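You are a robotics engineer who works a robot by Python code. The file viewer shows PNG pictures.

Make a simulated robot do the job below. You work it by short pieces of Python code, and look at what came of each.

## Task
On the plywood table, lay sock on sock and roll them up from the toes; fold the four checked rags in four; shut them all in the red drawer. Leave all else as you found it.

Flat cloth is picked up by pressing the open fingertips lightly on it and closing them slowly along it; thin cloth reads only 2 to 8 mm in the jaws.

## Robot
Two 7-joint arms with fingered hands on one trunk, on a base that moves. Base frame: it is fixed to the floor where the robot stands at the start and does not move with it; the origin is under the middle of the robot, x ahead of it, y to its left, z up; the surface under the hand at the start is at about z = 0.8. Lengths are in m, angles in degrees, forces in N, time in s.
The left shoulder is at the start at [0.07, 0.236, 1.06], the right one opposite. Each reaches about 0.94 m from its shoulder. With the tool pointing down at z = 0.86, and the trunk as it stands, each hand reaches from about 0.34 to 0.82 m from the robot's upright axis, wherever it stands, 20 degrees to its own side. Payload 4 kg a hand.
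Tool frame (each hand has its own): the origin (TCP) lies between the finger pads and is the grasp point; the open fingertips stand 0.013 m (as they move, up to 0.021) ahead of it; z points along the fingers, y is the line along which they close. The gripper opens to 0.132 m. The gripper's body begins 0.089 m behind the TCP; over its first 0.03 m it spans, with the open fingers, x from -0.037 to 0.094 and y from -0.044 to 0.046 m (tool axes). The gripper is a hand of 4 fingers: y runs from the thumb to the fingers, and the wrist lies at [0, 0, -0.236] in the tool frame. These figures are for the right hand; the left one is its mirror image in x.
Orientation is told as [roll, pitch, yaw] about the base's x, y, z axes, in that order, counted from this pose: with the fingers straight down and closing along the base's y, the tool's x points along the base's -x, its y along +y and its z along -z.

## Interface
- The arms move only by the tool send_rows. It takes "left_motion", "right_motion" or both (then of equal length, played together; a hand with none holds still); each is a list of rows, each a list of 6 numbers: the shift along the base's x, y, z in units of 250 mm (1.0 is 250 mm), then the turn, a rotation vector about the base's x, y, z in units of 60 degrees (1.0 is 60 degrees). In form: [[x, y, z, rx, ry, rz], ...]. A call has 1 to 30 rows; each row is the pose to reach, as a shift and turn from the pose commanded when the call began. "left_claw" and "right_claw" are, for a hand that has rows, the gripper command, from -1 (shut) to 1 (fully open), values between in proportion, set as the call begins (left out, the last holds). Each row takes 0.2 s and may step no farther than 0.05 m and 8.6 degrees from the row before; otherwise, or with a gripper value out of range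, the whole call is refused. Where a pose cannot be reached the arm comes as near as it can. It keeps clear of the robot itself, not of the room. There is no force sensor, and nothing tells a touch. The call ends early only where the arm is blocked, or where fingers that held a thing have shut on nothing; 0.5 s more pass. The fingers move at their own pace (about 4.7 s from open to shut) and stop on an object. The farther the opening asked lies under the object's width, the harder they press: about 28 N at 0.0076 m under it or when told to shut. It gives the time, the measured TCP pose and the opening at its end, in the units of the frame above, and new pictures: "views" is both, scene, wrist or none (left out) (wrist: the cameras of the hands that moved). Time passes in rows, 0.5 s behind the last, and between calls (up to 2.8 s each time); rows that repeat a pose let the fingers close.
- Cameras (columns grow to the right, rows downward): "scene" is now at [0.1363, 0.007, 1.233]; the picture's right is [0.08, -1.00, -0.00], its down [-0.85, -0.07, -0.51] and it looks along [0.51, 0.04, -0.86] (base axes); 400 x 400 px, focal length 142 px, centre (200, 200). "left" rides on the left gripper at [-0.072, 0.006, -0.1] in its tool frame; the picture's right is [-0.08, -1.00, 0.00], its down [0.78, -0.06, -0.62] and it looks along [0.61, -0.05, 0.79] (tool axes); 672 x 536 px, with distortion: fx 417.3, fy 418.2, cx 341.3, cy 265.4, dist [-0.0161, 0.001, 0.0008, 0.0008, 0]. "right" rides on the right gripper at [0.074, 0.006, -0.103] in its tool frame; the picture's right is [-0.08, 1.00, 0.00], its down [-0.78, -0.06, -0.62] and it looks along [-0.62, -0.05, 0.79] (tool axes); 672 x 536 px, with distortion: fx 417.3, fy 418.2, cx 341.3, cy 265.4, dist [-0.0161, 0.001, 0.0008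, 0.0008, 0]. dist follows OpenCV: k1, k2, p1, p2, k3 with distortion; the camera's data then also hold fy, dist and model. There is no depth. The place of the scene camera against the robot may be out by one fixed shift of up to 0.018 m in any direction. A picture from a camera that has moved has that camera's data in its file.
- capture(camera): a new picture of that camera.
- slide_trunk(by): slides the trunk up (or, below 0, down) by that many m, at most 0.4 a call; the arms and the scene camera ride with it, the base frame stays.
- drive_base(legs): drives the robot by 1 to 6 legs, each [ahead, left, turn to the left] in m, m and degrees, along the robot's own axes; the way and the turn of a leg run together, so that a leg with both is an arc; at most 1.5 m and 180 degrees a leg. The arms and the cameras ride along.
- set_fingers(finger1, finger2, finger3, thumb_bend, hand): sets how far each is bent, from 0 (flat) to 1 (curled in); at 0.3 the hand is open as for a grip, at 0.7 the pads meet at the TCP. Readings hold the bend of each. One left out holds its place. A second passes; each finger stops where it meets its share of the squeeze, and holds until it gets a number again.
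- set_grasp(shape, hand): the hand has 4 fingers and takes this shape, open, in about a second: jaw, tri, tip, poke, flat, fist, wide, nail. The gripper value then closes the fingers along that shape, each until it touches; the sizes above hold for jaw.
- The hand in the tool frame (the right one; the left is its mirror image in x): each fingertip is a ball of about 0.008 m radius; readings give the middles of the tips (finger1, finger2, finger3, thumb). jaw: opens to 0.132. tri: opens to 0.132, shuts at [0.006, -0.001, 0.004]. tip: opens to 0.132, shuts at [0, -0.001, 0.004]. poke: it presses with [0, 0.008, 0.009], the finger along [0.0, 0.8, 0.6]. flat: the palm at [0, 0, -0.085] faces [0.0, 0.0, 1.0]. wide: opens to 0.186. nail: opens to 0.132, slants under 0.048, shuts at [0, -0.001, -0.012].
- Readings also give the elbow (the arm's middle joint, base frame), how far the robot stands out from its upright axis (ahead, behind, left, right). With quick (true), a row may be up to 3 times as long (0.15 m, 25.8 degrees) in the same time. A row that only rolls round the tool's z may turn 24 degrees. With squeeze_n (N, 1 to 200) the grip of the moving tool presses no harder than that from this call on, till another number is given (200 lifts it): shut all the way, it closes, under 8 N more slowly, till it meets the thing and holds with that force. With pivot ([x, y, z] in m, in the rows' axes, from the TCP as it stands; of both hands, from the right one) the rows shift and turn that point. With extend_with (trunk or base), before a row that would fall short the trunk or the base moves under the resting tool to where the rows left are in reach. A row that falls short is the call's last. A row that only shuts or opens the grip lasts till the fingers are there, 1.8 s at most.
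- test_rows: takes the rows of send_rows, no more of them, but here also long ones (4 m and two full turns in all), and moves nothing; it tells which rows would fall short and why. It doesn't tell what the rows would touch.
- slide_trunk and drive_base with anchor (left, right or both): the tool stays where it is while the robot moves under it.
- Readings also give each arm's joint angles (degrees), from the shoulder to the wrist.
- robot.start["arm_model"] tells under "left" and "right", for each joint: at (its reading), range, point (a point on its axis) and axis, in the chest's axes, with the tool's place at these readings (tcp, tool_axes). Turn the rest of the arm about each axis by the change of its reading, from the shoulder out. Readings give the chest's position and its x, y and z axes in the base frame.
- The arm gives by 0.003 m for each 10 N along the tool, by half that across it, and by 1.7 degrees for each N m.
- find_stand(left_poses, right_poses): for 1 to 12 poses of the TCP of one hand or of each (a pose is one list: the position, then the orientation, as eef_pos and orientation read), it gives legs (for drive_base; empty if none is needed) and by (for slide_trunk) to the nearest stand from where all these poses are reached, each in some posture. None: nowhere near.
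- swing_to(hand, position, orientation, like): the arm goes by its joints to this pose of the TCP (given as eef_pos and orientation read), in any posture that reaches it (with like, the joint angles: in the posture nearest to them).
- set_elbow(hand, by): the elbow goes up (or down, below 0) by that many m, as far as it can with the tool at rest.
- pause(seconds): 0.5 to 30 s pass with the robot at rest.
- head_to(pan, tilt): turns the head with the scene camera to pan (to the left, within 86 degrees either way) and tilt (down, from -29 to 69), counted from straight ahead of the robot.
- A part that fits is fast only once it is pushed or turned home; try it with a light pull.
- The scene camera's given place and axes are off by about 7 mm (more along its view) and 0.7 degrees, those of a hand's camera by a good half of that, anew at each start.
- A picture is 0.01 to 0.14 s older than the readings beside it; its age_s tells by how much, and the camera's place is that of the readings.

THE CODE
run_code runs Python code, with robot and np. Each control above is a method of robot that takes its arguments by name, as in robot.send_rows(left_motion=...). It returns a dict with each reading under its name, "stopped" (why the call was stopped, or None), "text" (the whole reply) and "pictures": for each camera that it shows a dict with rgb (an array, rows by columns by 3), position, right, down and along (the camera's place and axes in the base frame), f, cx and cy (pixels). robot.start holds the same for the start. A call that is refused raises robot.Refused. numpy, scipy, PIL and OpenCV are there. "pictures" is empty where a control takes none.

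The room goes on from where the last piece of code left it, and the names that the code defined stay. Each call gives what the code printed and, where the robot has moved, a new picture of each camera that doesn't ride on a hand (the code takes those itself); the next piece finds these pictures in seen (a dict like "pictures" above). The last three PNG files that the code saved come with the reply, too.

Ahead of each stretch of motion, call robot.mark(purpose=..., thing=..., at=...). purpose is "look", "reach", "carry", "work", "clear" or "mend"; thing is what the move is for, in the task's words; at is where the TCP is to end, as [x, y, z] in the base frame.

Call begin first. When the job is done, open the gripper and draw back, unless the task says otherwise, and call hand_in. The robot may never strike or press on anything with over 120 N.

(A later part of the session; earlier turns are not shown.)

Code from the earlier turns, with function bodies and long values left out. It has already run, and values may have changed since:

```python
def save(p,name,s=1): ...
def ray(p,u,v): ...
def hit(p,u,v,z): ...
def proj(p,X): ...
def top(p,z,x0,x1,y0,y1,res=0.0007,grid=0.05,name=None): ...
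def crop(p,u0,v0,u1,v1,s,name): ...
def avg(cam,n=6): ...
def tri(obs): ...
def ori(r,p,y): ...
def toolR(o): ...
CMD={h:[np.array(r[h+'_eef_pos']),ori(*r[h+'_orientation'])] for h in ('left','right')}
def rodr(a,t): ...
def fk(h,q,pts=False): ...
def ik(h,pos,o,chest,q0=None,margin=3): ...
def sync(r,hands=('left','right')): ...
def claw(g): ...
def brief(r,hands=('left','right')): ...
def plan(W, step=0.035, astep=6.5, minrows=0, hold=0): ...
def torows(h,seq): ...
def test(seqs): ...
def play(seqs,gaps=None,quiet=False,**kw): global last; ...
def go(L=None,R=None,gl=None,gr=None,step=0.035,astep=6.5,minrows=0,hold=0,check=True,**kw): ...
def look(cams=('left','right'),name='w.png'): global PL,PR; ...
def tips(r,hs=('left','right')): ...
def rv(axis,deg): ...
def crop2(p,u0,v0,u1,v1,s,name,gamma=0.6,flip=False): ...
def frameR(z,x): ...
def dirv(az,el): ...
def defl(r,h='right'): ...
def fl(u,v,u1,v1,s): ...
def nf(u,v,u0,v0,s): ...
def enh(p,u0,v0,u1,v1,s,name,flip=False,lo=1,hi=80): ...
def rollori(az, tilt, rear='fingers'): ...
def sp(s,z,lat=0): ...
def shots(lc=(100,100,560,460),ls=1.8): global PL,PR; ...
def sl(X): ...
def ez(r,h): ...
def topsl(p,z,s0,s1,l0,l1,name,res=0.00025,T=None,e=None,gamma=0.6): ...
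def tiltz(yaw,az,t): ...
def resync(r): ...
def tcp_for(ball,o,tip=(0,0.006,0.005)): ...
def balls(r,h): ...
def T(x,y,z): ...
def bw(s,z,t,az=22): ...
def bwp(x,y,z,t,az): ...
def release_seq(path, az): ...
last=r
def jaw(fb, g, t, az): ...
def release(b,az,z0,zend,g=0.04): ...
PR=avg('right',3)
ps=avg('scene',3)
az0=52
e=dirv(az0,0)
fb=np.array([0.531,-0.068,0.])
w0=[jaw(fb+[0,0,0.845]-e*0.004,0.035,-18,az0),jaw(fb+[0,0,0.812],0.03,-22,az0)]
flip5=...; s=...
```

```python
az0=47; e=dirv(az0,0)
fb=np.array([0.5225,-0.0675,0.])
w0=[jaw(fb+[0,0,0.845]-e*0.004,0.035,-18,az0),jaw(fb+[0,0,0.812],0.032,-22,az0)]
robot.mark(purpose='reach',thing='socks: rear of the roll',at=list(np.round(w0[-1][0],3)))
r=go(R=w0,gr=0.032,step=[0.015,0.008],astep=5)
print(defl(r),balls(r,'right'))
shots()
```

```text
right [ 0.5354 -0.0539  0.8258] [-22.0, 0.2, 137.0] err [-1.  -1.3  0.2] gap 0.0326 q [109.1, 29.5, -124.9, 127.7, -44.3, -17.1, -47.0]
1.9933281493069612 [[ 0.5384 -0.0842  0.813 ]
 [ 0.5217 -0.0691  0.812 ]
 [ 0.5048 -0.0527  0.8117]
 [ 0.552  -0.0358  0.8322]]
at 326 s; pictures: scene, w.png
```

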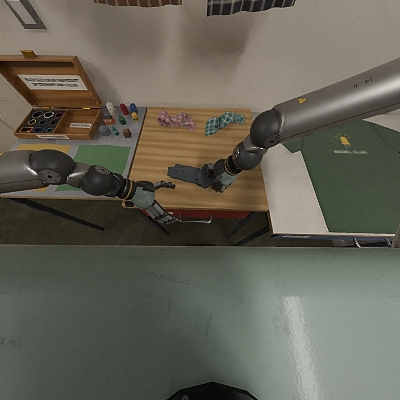

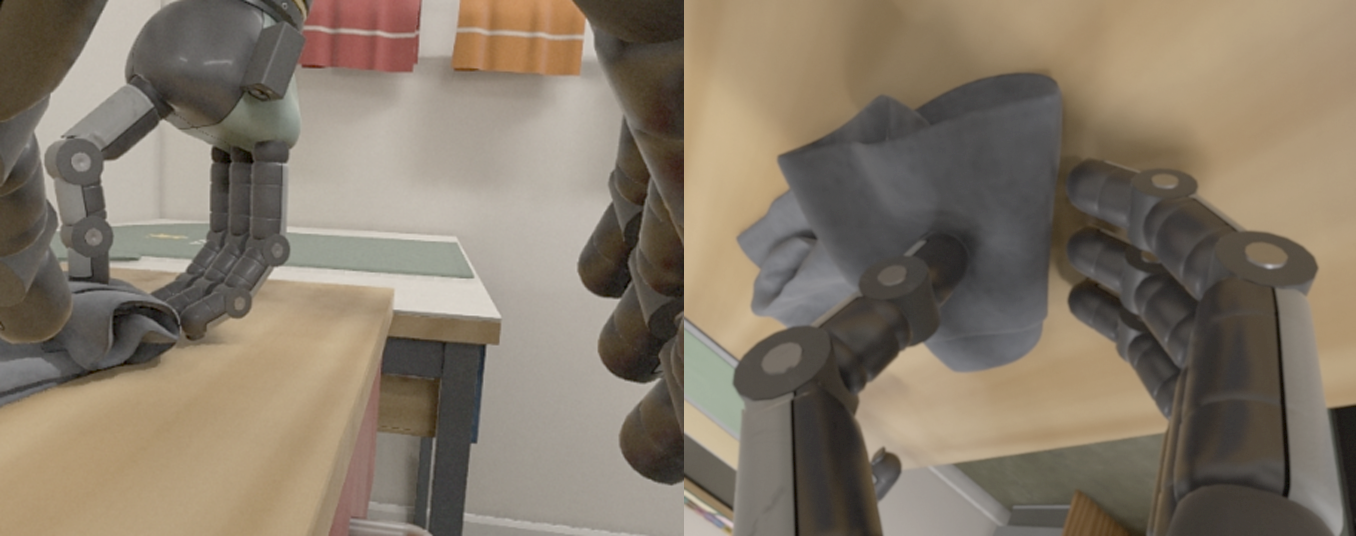

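```python
robot.mark(purpose='work',thing='socks: roll them up',at=[0.585,0.075,0.85])
prof=[(0.003,0.811,-17,0.026),(0.007,0.8115,-12,0.021),(0.011,0.814,-6,0.015),(0.015,0.818,0,0.010),(0.017,0.821,4,0.006)]+[(0.017,0.822,5,0.006)]*3
seq=[jaw(fb+e*s+[0,0,z],g,t,az0) for s,z,t,g in prof]
r=play({'right':seq},{'right':0.0},squeeze_n=8)
print(defl(r)); tips(r,['right'])
flip5=[jaw([0.549,-0.033,0.853],0.003,5,54),jaw([0.566,0.003,0.876],0.003,8,63),jaw([0.577,0.045,0.870],0.003,13,72),jaw([0.582,0.064,0.848],0.003,15,76)]
r=go(R=flip5[:2],step=0.009,astep=5)
print(defl(r)); tips(r,['right'])
shots()
```

```text
right [ 0.5419 -0.0468  0.8307] [4.5, -0.1, 137.1] err [ 0.  -0.1  4.7] gap 0.0038 q [110.7, 10.4, -122.0, 105.5, -60.9, 15.7, -44.9]
3.944148230413191
   right bend [0.72, 0.72, 0.73, 0.64] tips [[1.2, 4.2], [2.3, 4.7], [1.1, 4.9], [-17.1, 2.7]]
right [0.5697 0.0119 0.8803] [8.0, 0.0, 153.0] err [-0.9 -0.1  0.7] gap 0.0 q [116.3, -2.6, -121.7, 91.7, -64.0, 29.2, -62.0]
1.2827429602355023
   right bend [0.74, 0.71, 0.75, 0.66] tips [[-2.2, 3.7], [3.3, 6.0], [-4.3, 2.4], [-13.5, 3.2]]
at 330 s; pictures: scene, w.png
```

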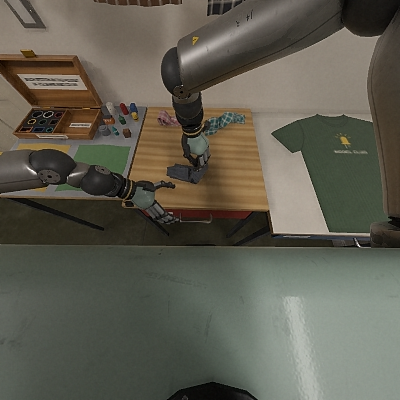

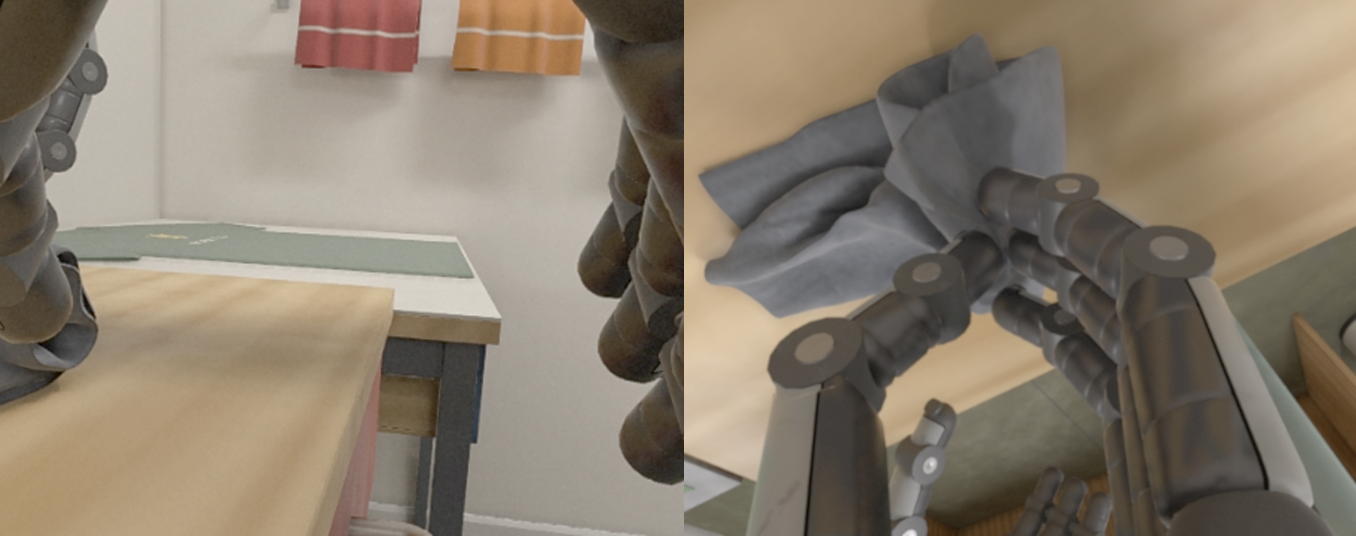

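```python
r=go(R=flip5[2:],step=0.009,astep=5)
print(defl(r)); tips(r,['right'])
shots()
```

```text
right [0.5839 0.0742 0.8509] [14.9, -0.1, 165.9] err [-0.6  0.   0.5] gap 0.0 q [111.3, -22.3, -128.3, 68.9, -68.9, 37.9, -80.0]
1.5698727875877225
   right bend [0.74, 0.71, 0.75, 0.66] tips [[-2.2, 3.7], [3.6, 7.8], [-4.3, 2.4], [-13.5, 3.2]]
at 333 s; pictures: scene, w.png
```

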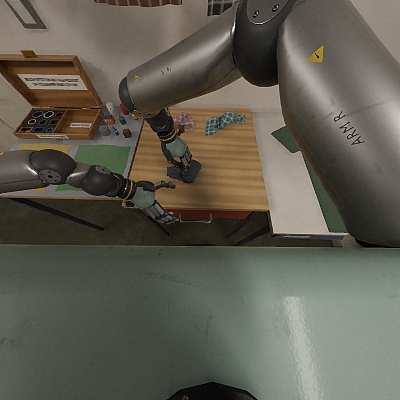

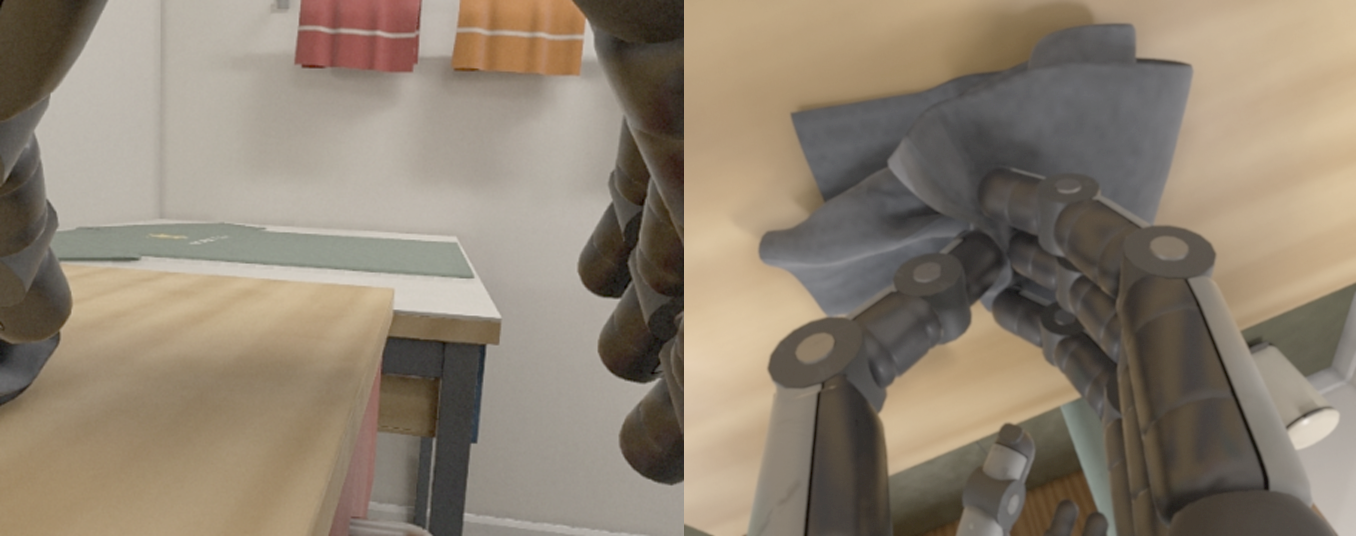

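```python
def release2(b,az,z0,zend,t0,g=0.04):
    e=dirv(az,0)
    ts=np.linspace(t0,-15,7)
    prof=list(zip([0,0.001,0.002,0.003,0.004,0.005,0.006],[0.001,0.002,0.003,0.004,0.004,0.003,0.0],ts,[0.003,0.006,0.011,0.017,0.022,0.028,0.034]))
    seq=[jaw(np.array([b[0],b[1],z0+dz])+e*s,gg,t,az) for s,dz,t,gg in prof]
    seq+=[jaw(np.array([b[0],b[1],z0+(zend-z0)*k/2])+e*0.006,g,-16,az) for k in (1,2)]
    return play({'right':seq},{'right':g})
robot.mark(purpose='clear',thing='socks: roll them up',at=[0.59,0.09,0.85])
r=release2([0.582,0.064],76,0.848,0.838,12)
print(defl(r))
robot.mark(purpose='reach',thing='socks: rear of the roll',at=[0.58,0.02,0.888])
r=go(R=[(CMD['right'][0]+[-0.001,-0.006,0.028],None),([0.580,0.025,0.89],rollori(72,-10))],step=0.02,astep=5)
shots()
ps=avg('scene',3)
top(PR,0.825,0.47,0.72,-0.10,0.22,res=0.0005,name='t.png')
crop2(ps,140,135,240,205,8,'s.png',gamma=0.6)
```

```text
right [0.5884 0.0938 0.8506] [-16.0, -0.2, 165.9] err [-1.2 -0.8  0.1] gap 0.0392 q [107.3, 5.9, -116.5, 96.7, -47.8, 9.9, -72.5]
1.6531033597366784
right [0.5793 0.0242 0.8906] [-10.1, -0.1, 162.0] err [-0.7 -0.8  0.6] gap 0.0392 q [114.6, 12.4, -116.5, 104.4, -53.9, 14.7, -68.5]
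at 336 s; pictures: scene, w.png, t.png, s.png
```

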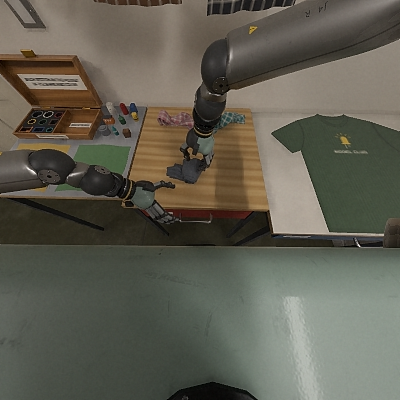

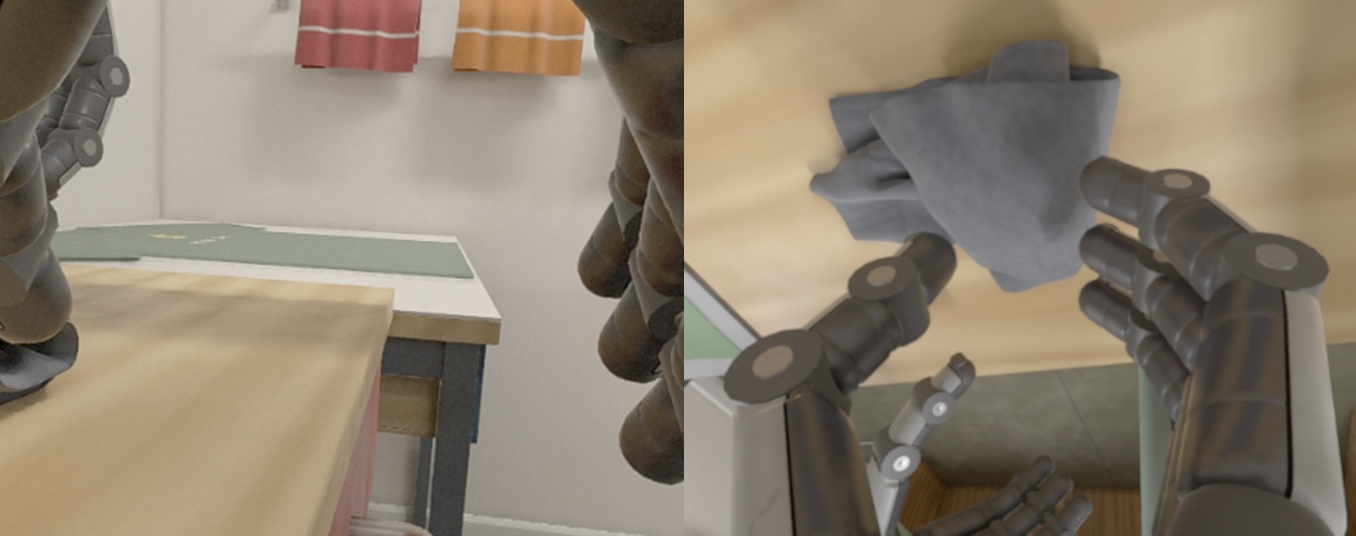

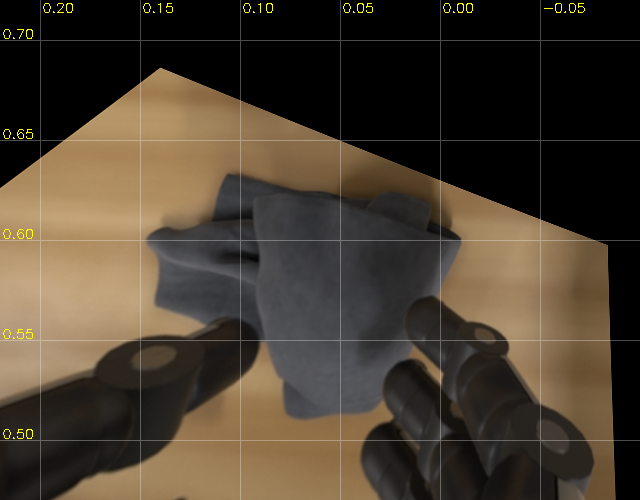

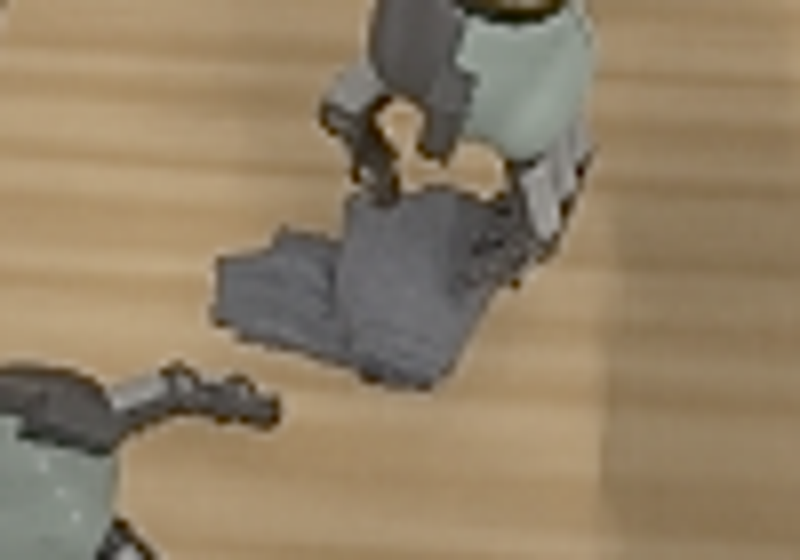

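```python
for (u,v) in [(1118-684,76),(1108-684,150),(1080-684,272),(872-684,115),(915-684,185),(960-684,248),(1000-684,288)]:
    print((u,v),hit(PR,u,v,0.815)[:2],hit(PR,u,v,0.825)[:2],hit(PR,u,v,0.835)[:2])
for (u,v) in [(830-684,98),(812-684,182),(853-684,237)]:
    print((u,v),hit(PR,u,v,0.806)[:2],hit(PR,u,v,0.815)[:2])
az0=66; e=dirv(az0,0)
fb=np.array([0.560,-0.001,0.])
w0=[jaw(fb+[0,0,0.845]-e*0.004,0.035,-18,az0),jaw(fb+[0,0,0.812],0.034,-22,az0)]
for t in (12,8,4,0):
    flip6=[jaw([0.572,0.040,0.856],0.003,2,70),jaw([0.578,0.078,0.880],0.003,3,76),jaw([0.581,0.120,0.870],0.003,t-1,82),jaw([0.582,0.138,0.846],0.003,t,85)]
    s=plan({'right':w0+flip6},0.02,6)
    print(t,test(s)[:200])
print(last['text'])
```

```text
(434, 76) [ 0.59776725 -0.00943251] [ 0.60023776 -0.01011481] [ 0.60270827 -0.01079711]
(424, 150) [0.56983204 0.0023865 ] [0.57389521 0.00103037] [ 5.77958377e-01 -3.25760352e-04]
(396, 272) [0.50788644 0.03515408] [0.51548128 0.03192978] [0.52307612 0.02870549]
(188, 115) [0.6193784  0.09824937] [0.6206168  0.09142786] [0.62185521 0.08460634]
(231, 185) [0.5820182  0.09774125] [0.5853866  0.09094871] [0.58875501 0.08415616]
(276, 248) [0.54043452 0.09366437] [0.54617372 0.08710426] [0.55191291 0.08054415]
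(316, 288) [0.50795685 0.083863  ] [0.51554768 0.07786169] [0.52313851 0.07186038]
(146, 98) [0.63238854 0.1200177 ] [0.63281372 0.11311554]
(128, 182) [0.59920074 0.16172114] [0.60124571 0.15278356]
(169, 237) [0.56077722 0.16167606] [0.56469753 0.15274068]
12 right hand would fall short: row 13, 14 (row 13: joint 2, 5 at its end (1 is at the shoulder); short by 0.011 m and 2.0 degrees; no clear posture reaches the last pose from here; it does with the base
8 right hand would fall short: row 14 (row 14: joint 2, 5 at its end (1 is at the shoulder); short by 0.011 m and 1.0 degrees; no clear posture reaches the last pose from here; it does with the base 0.0
4 every row is in reach
0 every row is in reach
time_s: 336.3
left_eef_pos: [0.4131, 0.1101, 0.8507]
left_orientation: [0.0, 41.8, 95.2]
left_finger_gap: 0.1194
left_shape: jaw
left_bend: [0.34, 0.33, 0.34, 0.34]
left_fingertips: [[-0.0232, 0.0679, 0.0047], [0.0004, 0.068, 0.0054], [0.0233, 0.0683, 0.0052], [0.0006, -0.0697, 0.0026]]
left_joint angles: [92.7, 74.3, -116.1, 142.7, -35.6, -1.4, -26.1]
left_elbow: [0.2759, 0.562, 1.166]
right_eef_pos: [0.5793, 0.0242, 0.8906]
right_orientation: [-10.1, -0.1, 162.0]
right_finger_gap: 0.0392
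right_shape: jaw
right_bend: [0.58, 0.58, 0.58, 0.58]
right_fingertips: [[0.0235, 0.027, 0.0053], [-0.0008, 0.0286, 0.0057], [-0.023, 0.0281, 0.0049], [-0.0001, -0.0287, 0.0036]]
right_joint angles: [114.6, 12.4, -116.5, 104.4, -53.9, 14.7, -68.5]
right_elbow: [0.4739, -0.2831, 1.3051]
right joints allow a turn about the tool's z of: [250.0, -120.0]
trunk travel left (down, up): [-0.655, 0.285]
robot x, y, heading: [0.0845, 0.0021, -0.1]
stands out: [0.58, 0.29, 0.63, 0.35]
chest position: [0.0875, 0.0011, 1.1742]
chest axes: [[1.0, -0.0002, -0.003], [0.0002, 1.0, -0.0009], [0.003, 0.0009, 1.0]]
head pan, tilt: [0.1, 66.1]
at 336 s; pictures: scene
```

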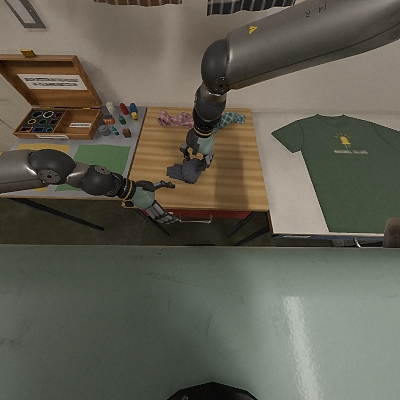

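```python
az0=66; e=dirv(az0,0)
fb=np.array([0.560,-0.0055,0.])
w0=[jaw(fb+[0,0,0.845]-e*0.004,0.036,-18,az0),jaw(fb+[0,0,0.812],0.035,-22,az0)]
robot.mark(purpose='reach',thing='socks: rear of the roll',at=list(np.round(w0[-1][0],3)))
r=go(R=w0,gr=0.035,step=[0.015,0.008],astep=5)
print(defl(r),balls(r,'right'))
shots()
```

```text
right [0.5678 0.0139 0.8272] [-22.0, 0.0, 156.2] err [-1.1 -0.5  1. ] gap 0.0355 q [105.0, 22.6, -119.4, 113.9, -42.7, -4.9, -68.0]
1.1022212318001505 [[ 0.5808 -0.0145  0.8134]
 [ 0.5591 -0.0068  0.8134]
 [ 0.5372  0.0029  0.8125]
 [ 0.5785  0.0389  0.8349]]
at 338 s; pictures: scene, w.png
```

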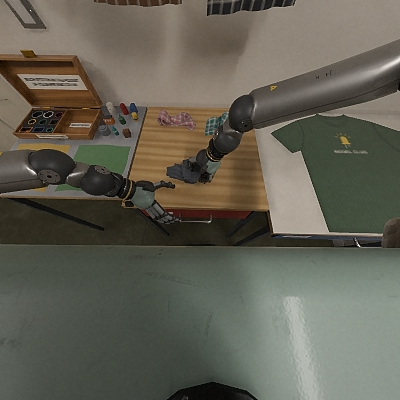

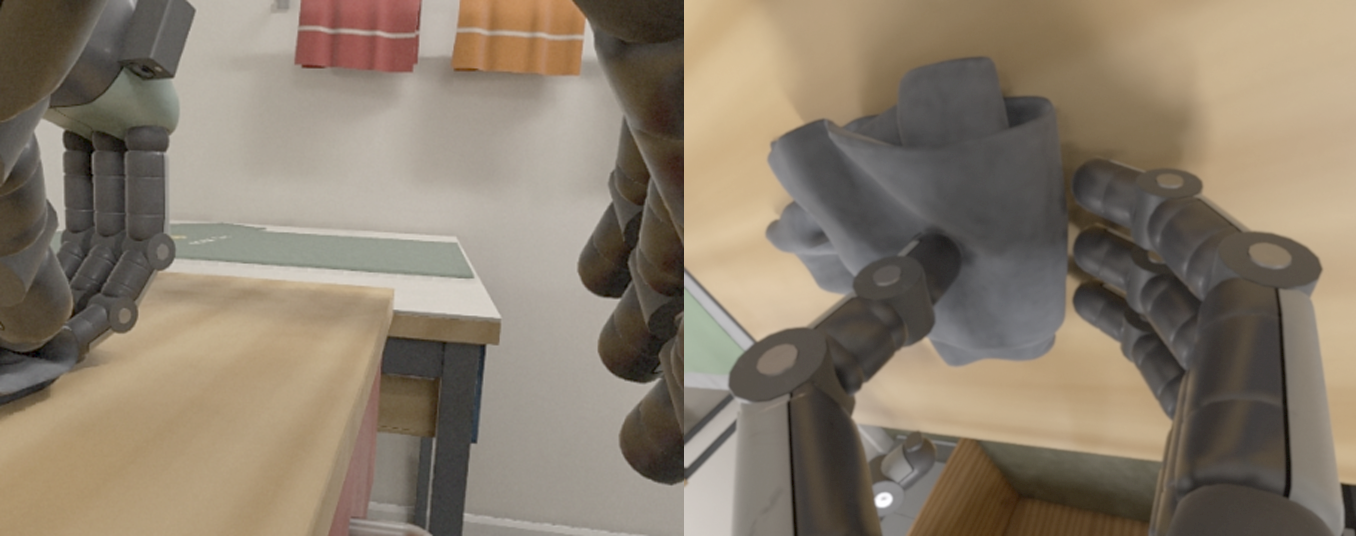

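```python
robot.mark(purpose='work',thing='socks: roll them up',at=[0.583,0.148,0.85])
prof=[(0.003,0.811,-17,0.029),(0.007,0.812,-12,0.024),(0.011,0.815,-7,0.018),(0.015,0.819,-2,0.013),(0.018,0.823,1,0.008),(0.018,0.825,2,0.006)]+[(0.018,0.826,2,0.006)]*2
seq=[jaw(fb+e*s+[0,0,z],g,t,az0) for s,z,t,g in prof]
r=play({'right':seq},{'right':0.0},squeeze_n=8)
print(defl(r)); tips(r,['right'])
flip6=[jaw([0.573,0.036,0.857],0.003,2,70),jaw([0.578,0.074,0.880],0.003,3,76),jaw([0.581,0.116,0.872],0.003,3,82),jaw([0.582,0.134,0.848],0.003,4,85)]
r=go(R=flip6[:2],step=0.009,astep=5)
print(defl(r)); tips(r,['right'])
shots()
```

```text
right [0.5712 0.0204 0.8332] [1.4, 0.0, 155.8] err [-0.7 -0.7  2.6] gap 0.0114 q [108.5, 2.0, -119.1, 94.7, -61.6, 16.8, -64.1]
1.9997065900591595
   right bend [0.72, 0.71, 0.72, 0.6] tips [[2.7, 6.0], [4.8, 6.0], [3.0, 5.4], [-25.6, 3.4]]
right [0.5791 0.083  0.8849] [3.0, -0.3, 165.9] err [-1.3 -0.5  0.4] gap 0.0078 q [114.1, -8.8, -117.9, 83.6, -63.9, 28.0, -73.7]
1.2503776116532652
   right bend [0.73, 0.71, 0.73, 0.62] tips [[0.8, 5.1], [4.8, 6.0], [1.0, 5.0], [-22.6, 2.3]]
at 343 s; pictures: scene, w.png
```

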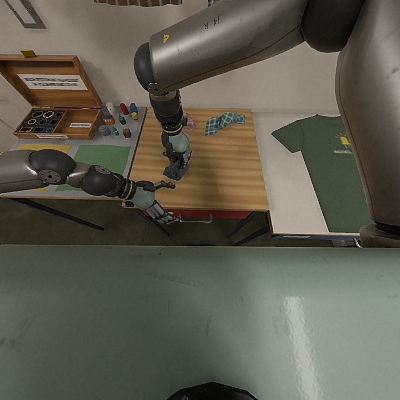

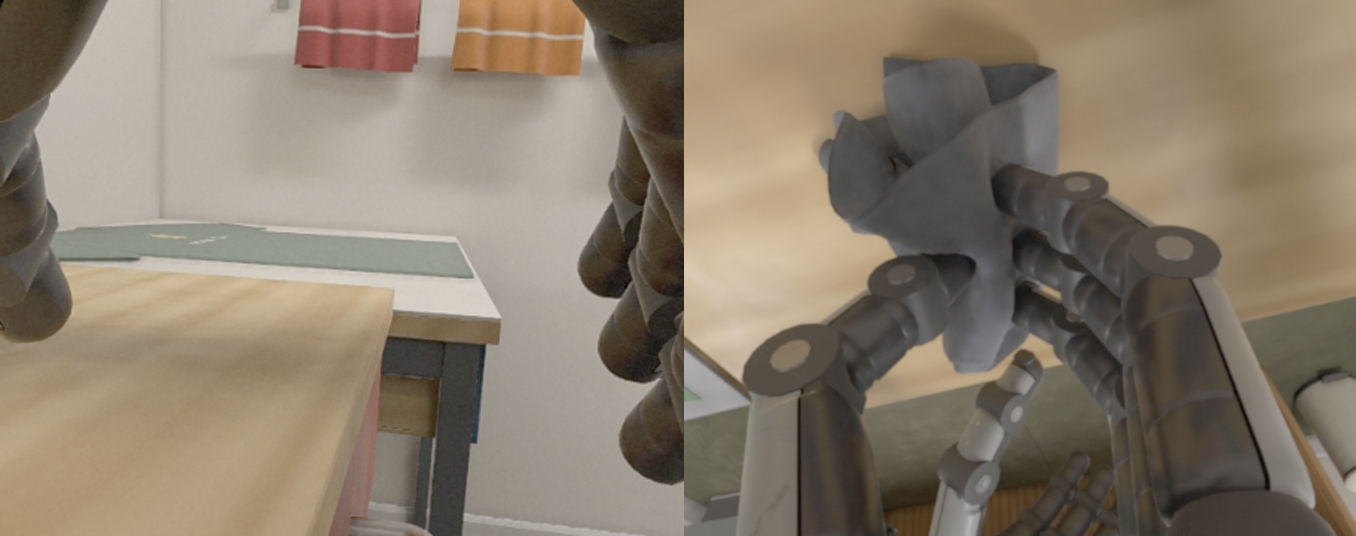

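```python
r=go(R=flip6[2:],step=0.009,astep=5)
print(defl(r)); tips(r,['right'])
shots()
ps=avg('scene',3);crop2(ps,130,130,230,200,8,'s.png',gamma=0.6)
```

```text
right [0.5818 0.1438 0.8523] [3.9, -0.3, 174.9] err [-1.1  0.  -0. ] gap 0.0078 q [110.5, -21.5, -122.7, 69.4, -61.8, 32.1, -82.7]
1.6268288177592702
   right bend [0.73, 0.71, 0.73, 0.62] tips [[0.8, 5.1], [3.9, 5.8], [1.0, 5.0], [-22.6, 2.3]]
at 346 s; pictures: scene, w.png, s.png
```

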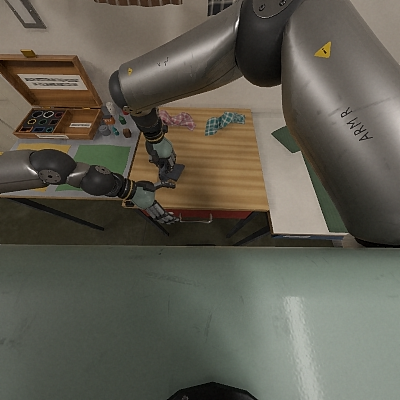

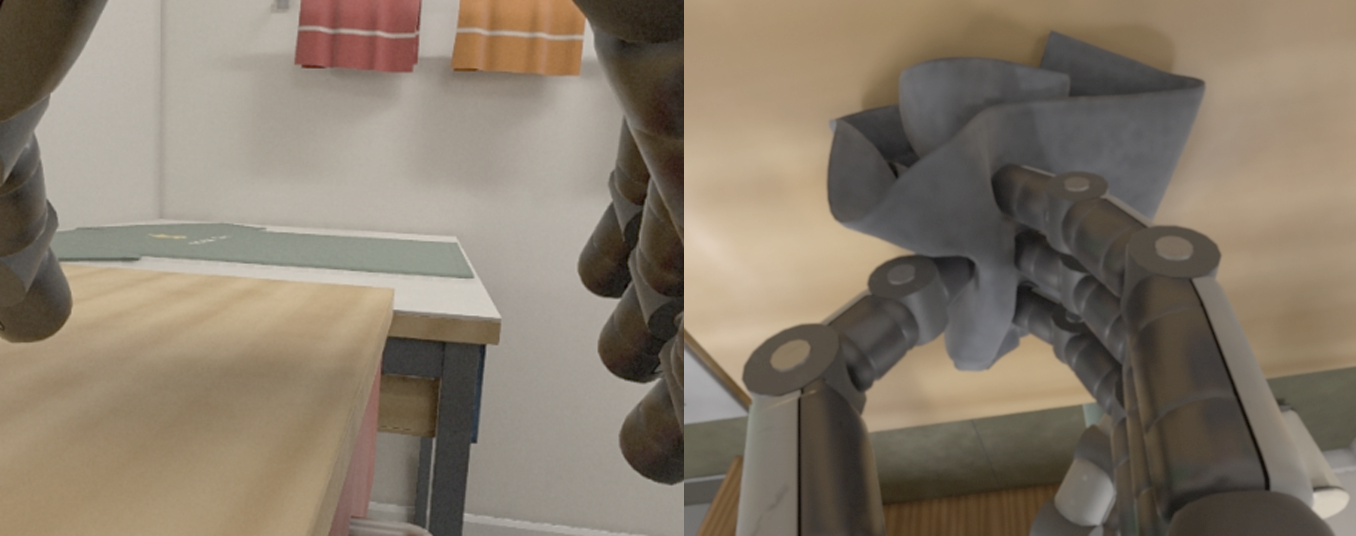

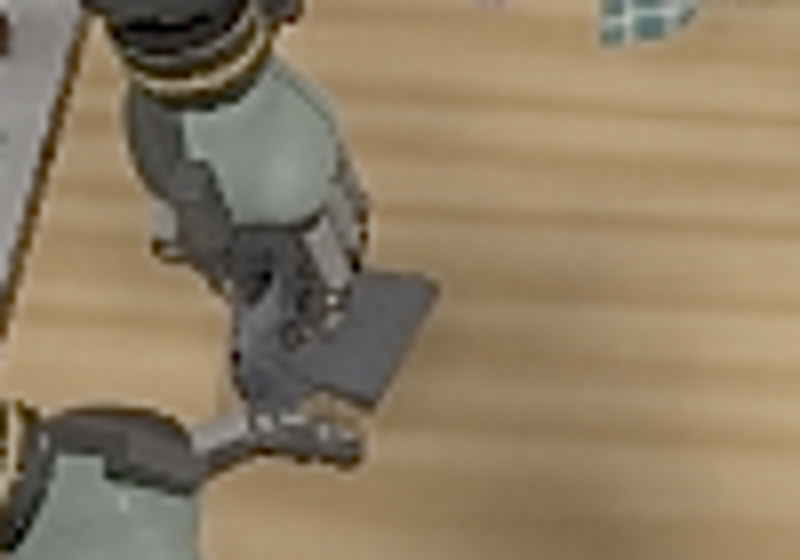

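```python
ps=avg('scene',10);crop2(ps,148,150,196,196,18,'s.png',gamma=0.5)
PR=avg('right',4); crop2(PR,120,10,540,390,2.2,'t.png',gamma=0.5)
print(PR['position'],PR['along'])
PL=avg('left',1); print(PL['position'],PL['along'],PL['right'],PL['down'])
for (u,v) in [(1203-684,80),(1152-684,218),(1050-684,32)]:
    print(hit(PR,u,v,0.806),hit(PR,u,v,0.815))
```

```text
[0.6552 0.1382 0.9549] [-0.617   0.0493 -0.7854]
[0.3973 0.2304 0.8775] [ 0.1345 -0.9751 -0.1763] [ 0.9879  0.1458 -0.0525] [ 0.077  -0.1672  0.9829]
[0.60535007 0.07329587 0.806     ] [0.60836316 0.07721889 0.815     ]
[0.5516454  0.09012738 0.806     ] [0.55790457 0.09303304 0.815     ]
[0.62944357 0.12414736 0.806     ] [0.63100037 0.12499675 0.815     ]
at 346 s; pictures: s.png, t.png
```

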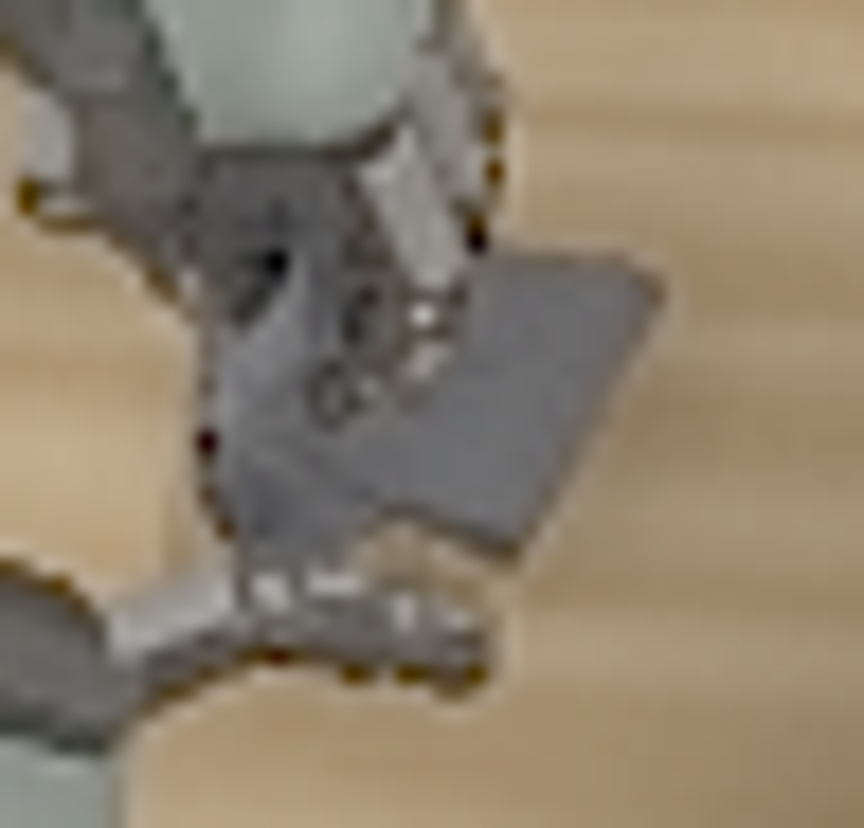

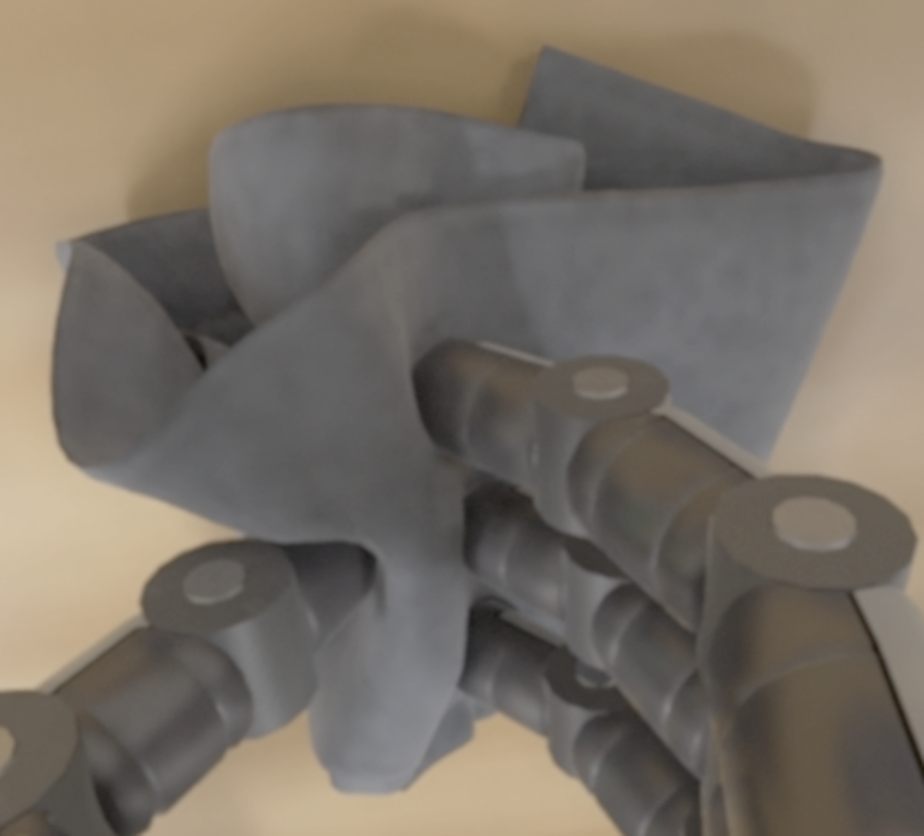

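```python
oL=rv([0,0,1],32)*CMD['left'][1]
tgt=np.array([0.462,0.245,0.862])
print(test(plan({'left':[([0.425,0.18,0.865],rv([0,0,1],12)*CMD['left'][1]),(tgt,oL)]},0.025,6)))
robot.mark(purpose='look',thing='socks: shape of the roll',at=list(tgt))
r=go(L=[([0.425,0.18,0.865],rv([0,0,1],12)*CMD['left'][1]),(tgt,oL)],step=0.03,astep=7)
PL=avg('left',4)
crop2(PL,120,100,560,460,2.4,'t.png',gamma=0.55,flip=True)
```

```text
every row is in reach
left [0.4608 0.2435 0.8636] [0.1, 41.5, 127.2] err [-1.2 -1.5  1.6] gap 0.1194 q [111.8, 102.7, -128.1, 143.3, -43.0, -4.7, -19.4]
at 349 s; pictures: scene, t.png
```

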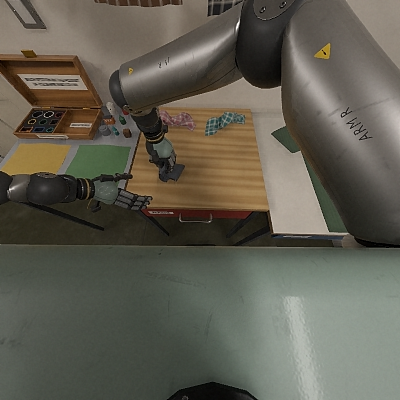

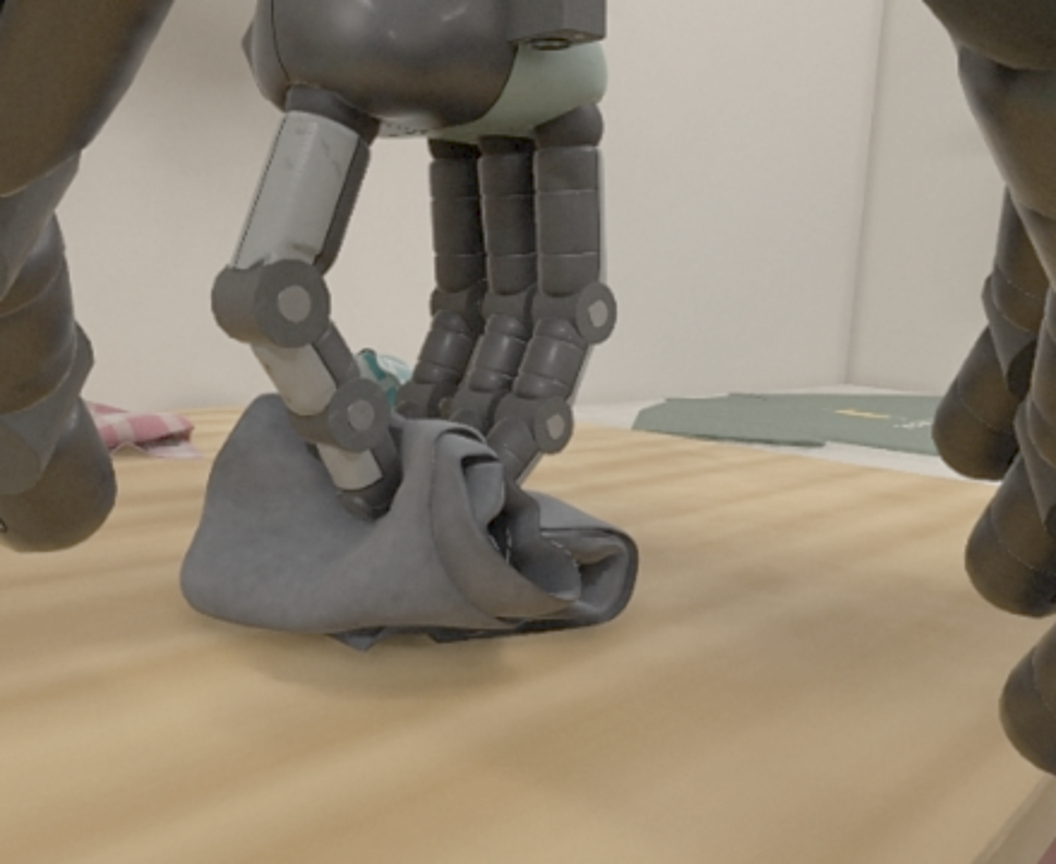

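```python
robot.mark(purpose='clear',thing='socks: roll them up',at=[0.583,0.15,0.89])
e=dirv(85,0); b=np.array([0.582,0.134,0.848])
prof=[(0.002,0.0,0,0.008),(0.004,0.001,-5,0.012),(0.006,0.002,-10,0.017),(0.008,0.002,-15,0.022),(0.010,0.001,-19,0.028),(0.012,-0.002,-22,0.034),(0.014,-0.006,-24,0.04),(0.015,-0.009,-24,0.04)]
seq=[jaw(b+e*s+[0,0,dz],g,t,85) for s,dz,t,g in prof]
r=play({'right':seq},{'right':0.04})
print(defl(r))
PL=avg('left',2); a=PL['rgb']
crop2(PL,120,100,560,460,1.8,'t0.png',gamma=0.55,flip=True)
r=go(R=[(CMD['right'][0]+[0,-0.004,0.025],None),([0.583,0.135,0.905],rollori(85,-14))],step=0.02,astep=5)
PL=avg('left',4)
crop2(PL,120,100,560,460,1.8,'t.png',gamma=0.55,flip=True)
PR=avg('right',2); crop2(PR,0,0,672,536,1.3,'w.png',gamma=0.55)
```

```text
right [0.5843 0.1717 0.8559] [-23.7, -0.3, 175.0] err [-1.1 -0.7  0.9] gap 0.0389 q [103.1, 1.1, -113.1, 89.7, -43.0, 10.7, -81.2]
1.224770706063962
right [0.5826 0.1341 0.9066] [-14.0, 0.1, 174.9] err [-0.4 -0.9  1.6] gap 0.0389 q [111.7, -0.1, -111.7, 90.3, -53.2, 19.5, -79.3]
at 353 s; pictures: scene, t0.png, t.png, w.png
```

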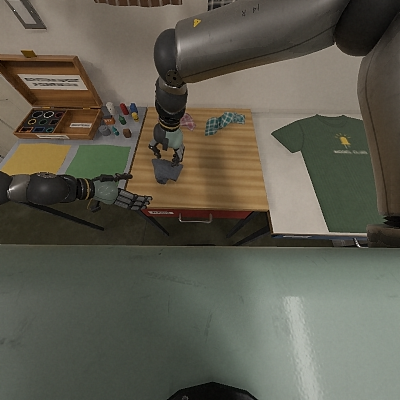

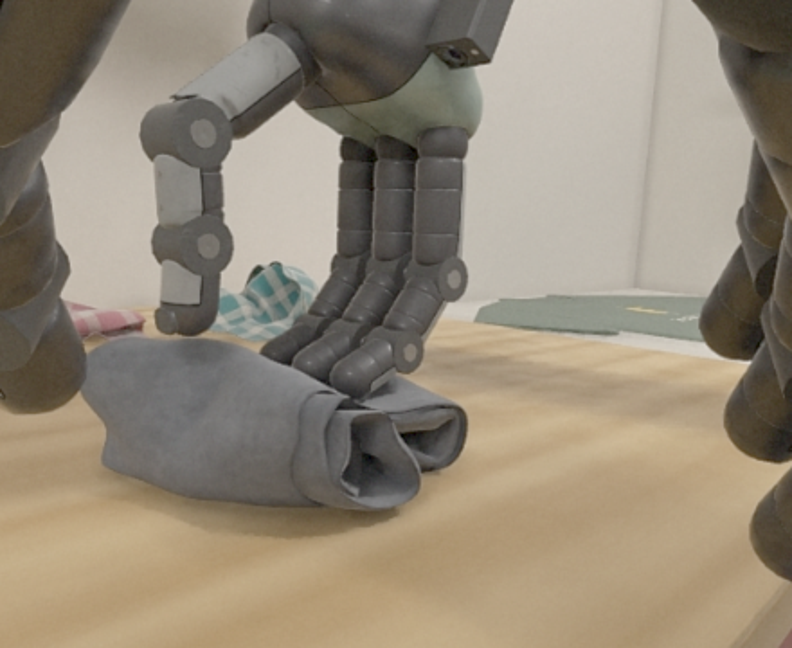

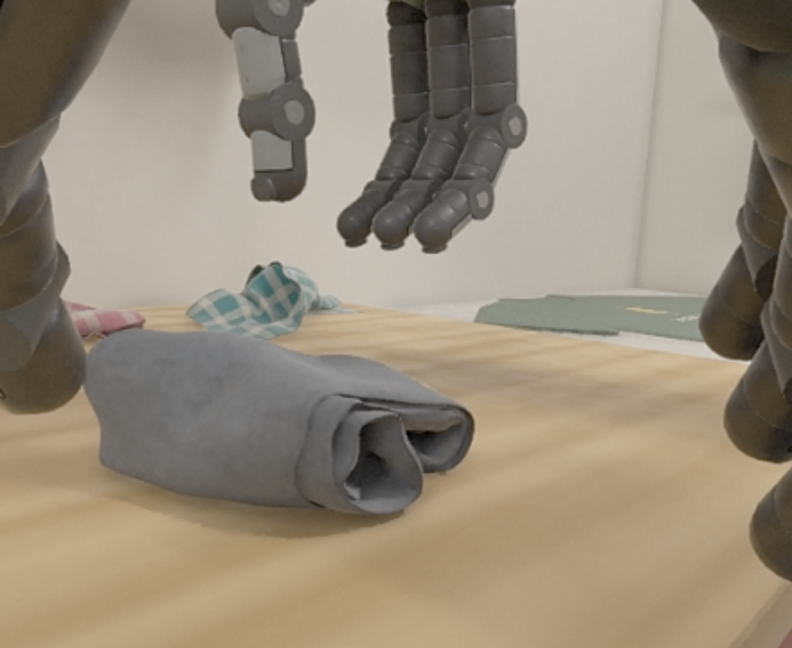

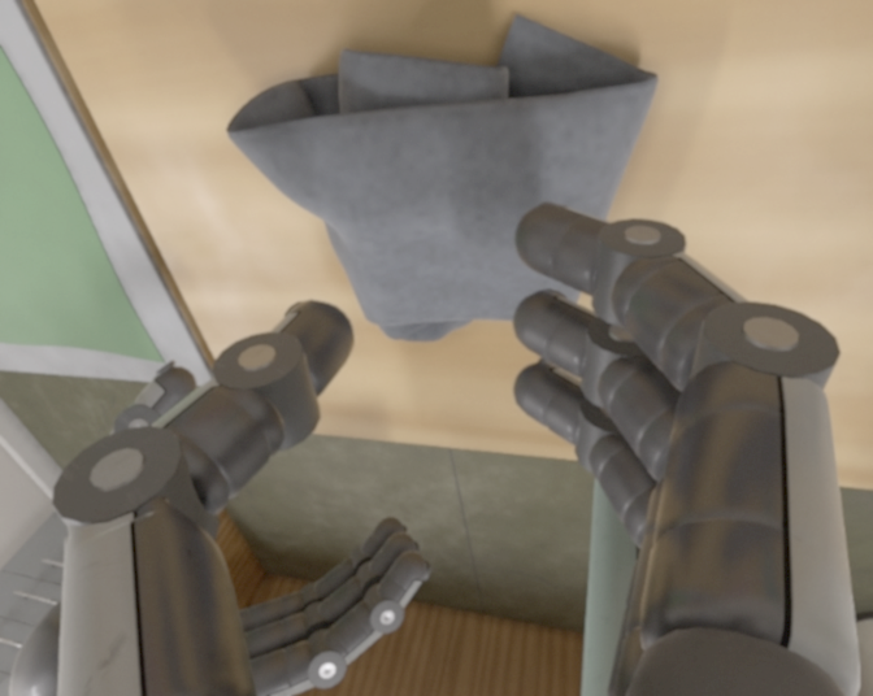

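```python
PL=avg('left',4); crop2(PL,0,0,672,536,1.6,'t.png',gamma=0.55,flip=True)
ps=avg('scene',6); crop2(ps,120,180,290,250,6,'s.png',gamma=0.55)
PR=avg('right',3); crop2(PR,0,280,672,536,1.8,'w.png',gamma=0.5)
print(ps['position'],ps['along'])
print(robot.start['text'][:3000])
```

```text
[0.2072 0.0025 1.3389] [ 0.4034 -0.0013 -0.915 ]
time_s: 0.0
left_eef_pos: [0.5838, 0.2202, 0.8921]
left_orientation: [0.3, 0.5, 0.1]
left_finger_gap: 0.1318
left_shape: jaw
left_bend: [0.3, 0.3, 0.3, 0.3]
left_fingertips: [[-0.0231, 0.0739, 0.0047], [-0.0002, 0.0742, 0.0049], [0.0225, 0.0737, 0.0051], [0.0007, -0.0759, 0.0045]]
left_joint angles: [129.0, 26.7, -128.7, 88.4, -72.9, 34.8, -125.0]
left_elbow: [0.3321, 0.37, 1.2471]
right_eef_pos: [0.582, -0.1861, 0.8685]
right_orientation: [-0.4, 0.3, 0.2]
right_finger_gap: 0.1318
right_shape: jaw
right_bend: [0.3, 0.3, 0.3, 0.3]
right_fingertips: [[0.0231, 0.0745, 0.0055], [0.0001, 0.0739, 0.005], [-0.0223, 0.0738, 0.0054], [0.0011, -0.0753, 0.0044]]
right_joint angles: [126.2, 24.2, -126.9, 89.9, -70.2, 32.4, 60.4]
right_elbow: [0.3451, -0.355, 1.2379]
trunk travel left (down, up): [-0.54, 0.4]
robot x, y, heading: [0.0005, 0.0004, -0.3]
stands out: [0.69, 0.29, 0.45, 0.44]
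chest position: [0.0043, 0.0001, 1.0604]
chest axes: [[1.0, 0.0, -0.0041], [0.0, 1.0, -0.0001], [0.0041, 0.0001, 1.0]]
head pan, tilt: [4.8, 58.8]
at 353 s; pictures: t.png, s.png, w.png
```

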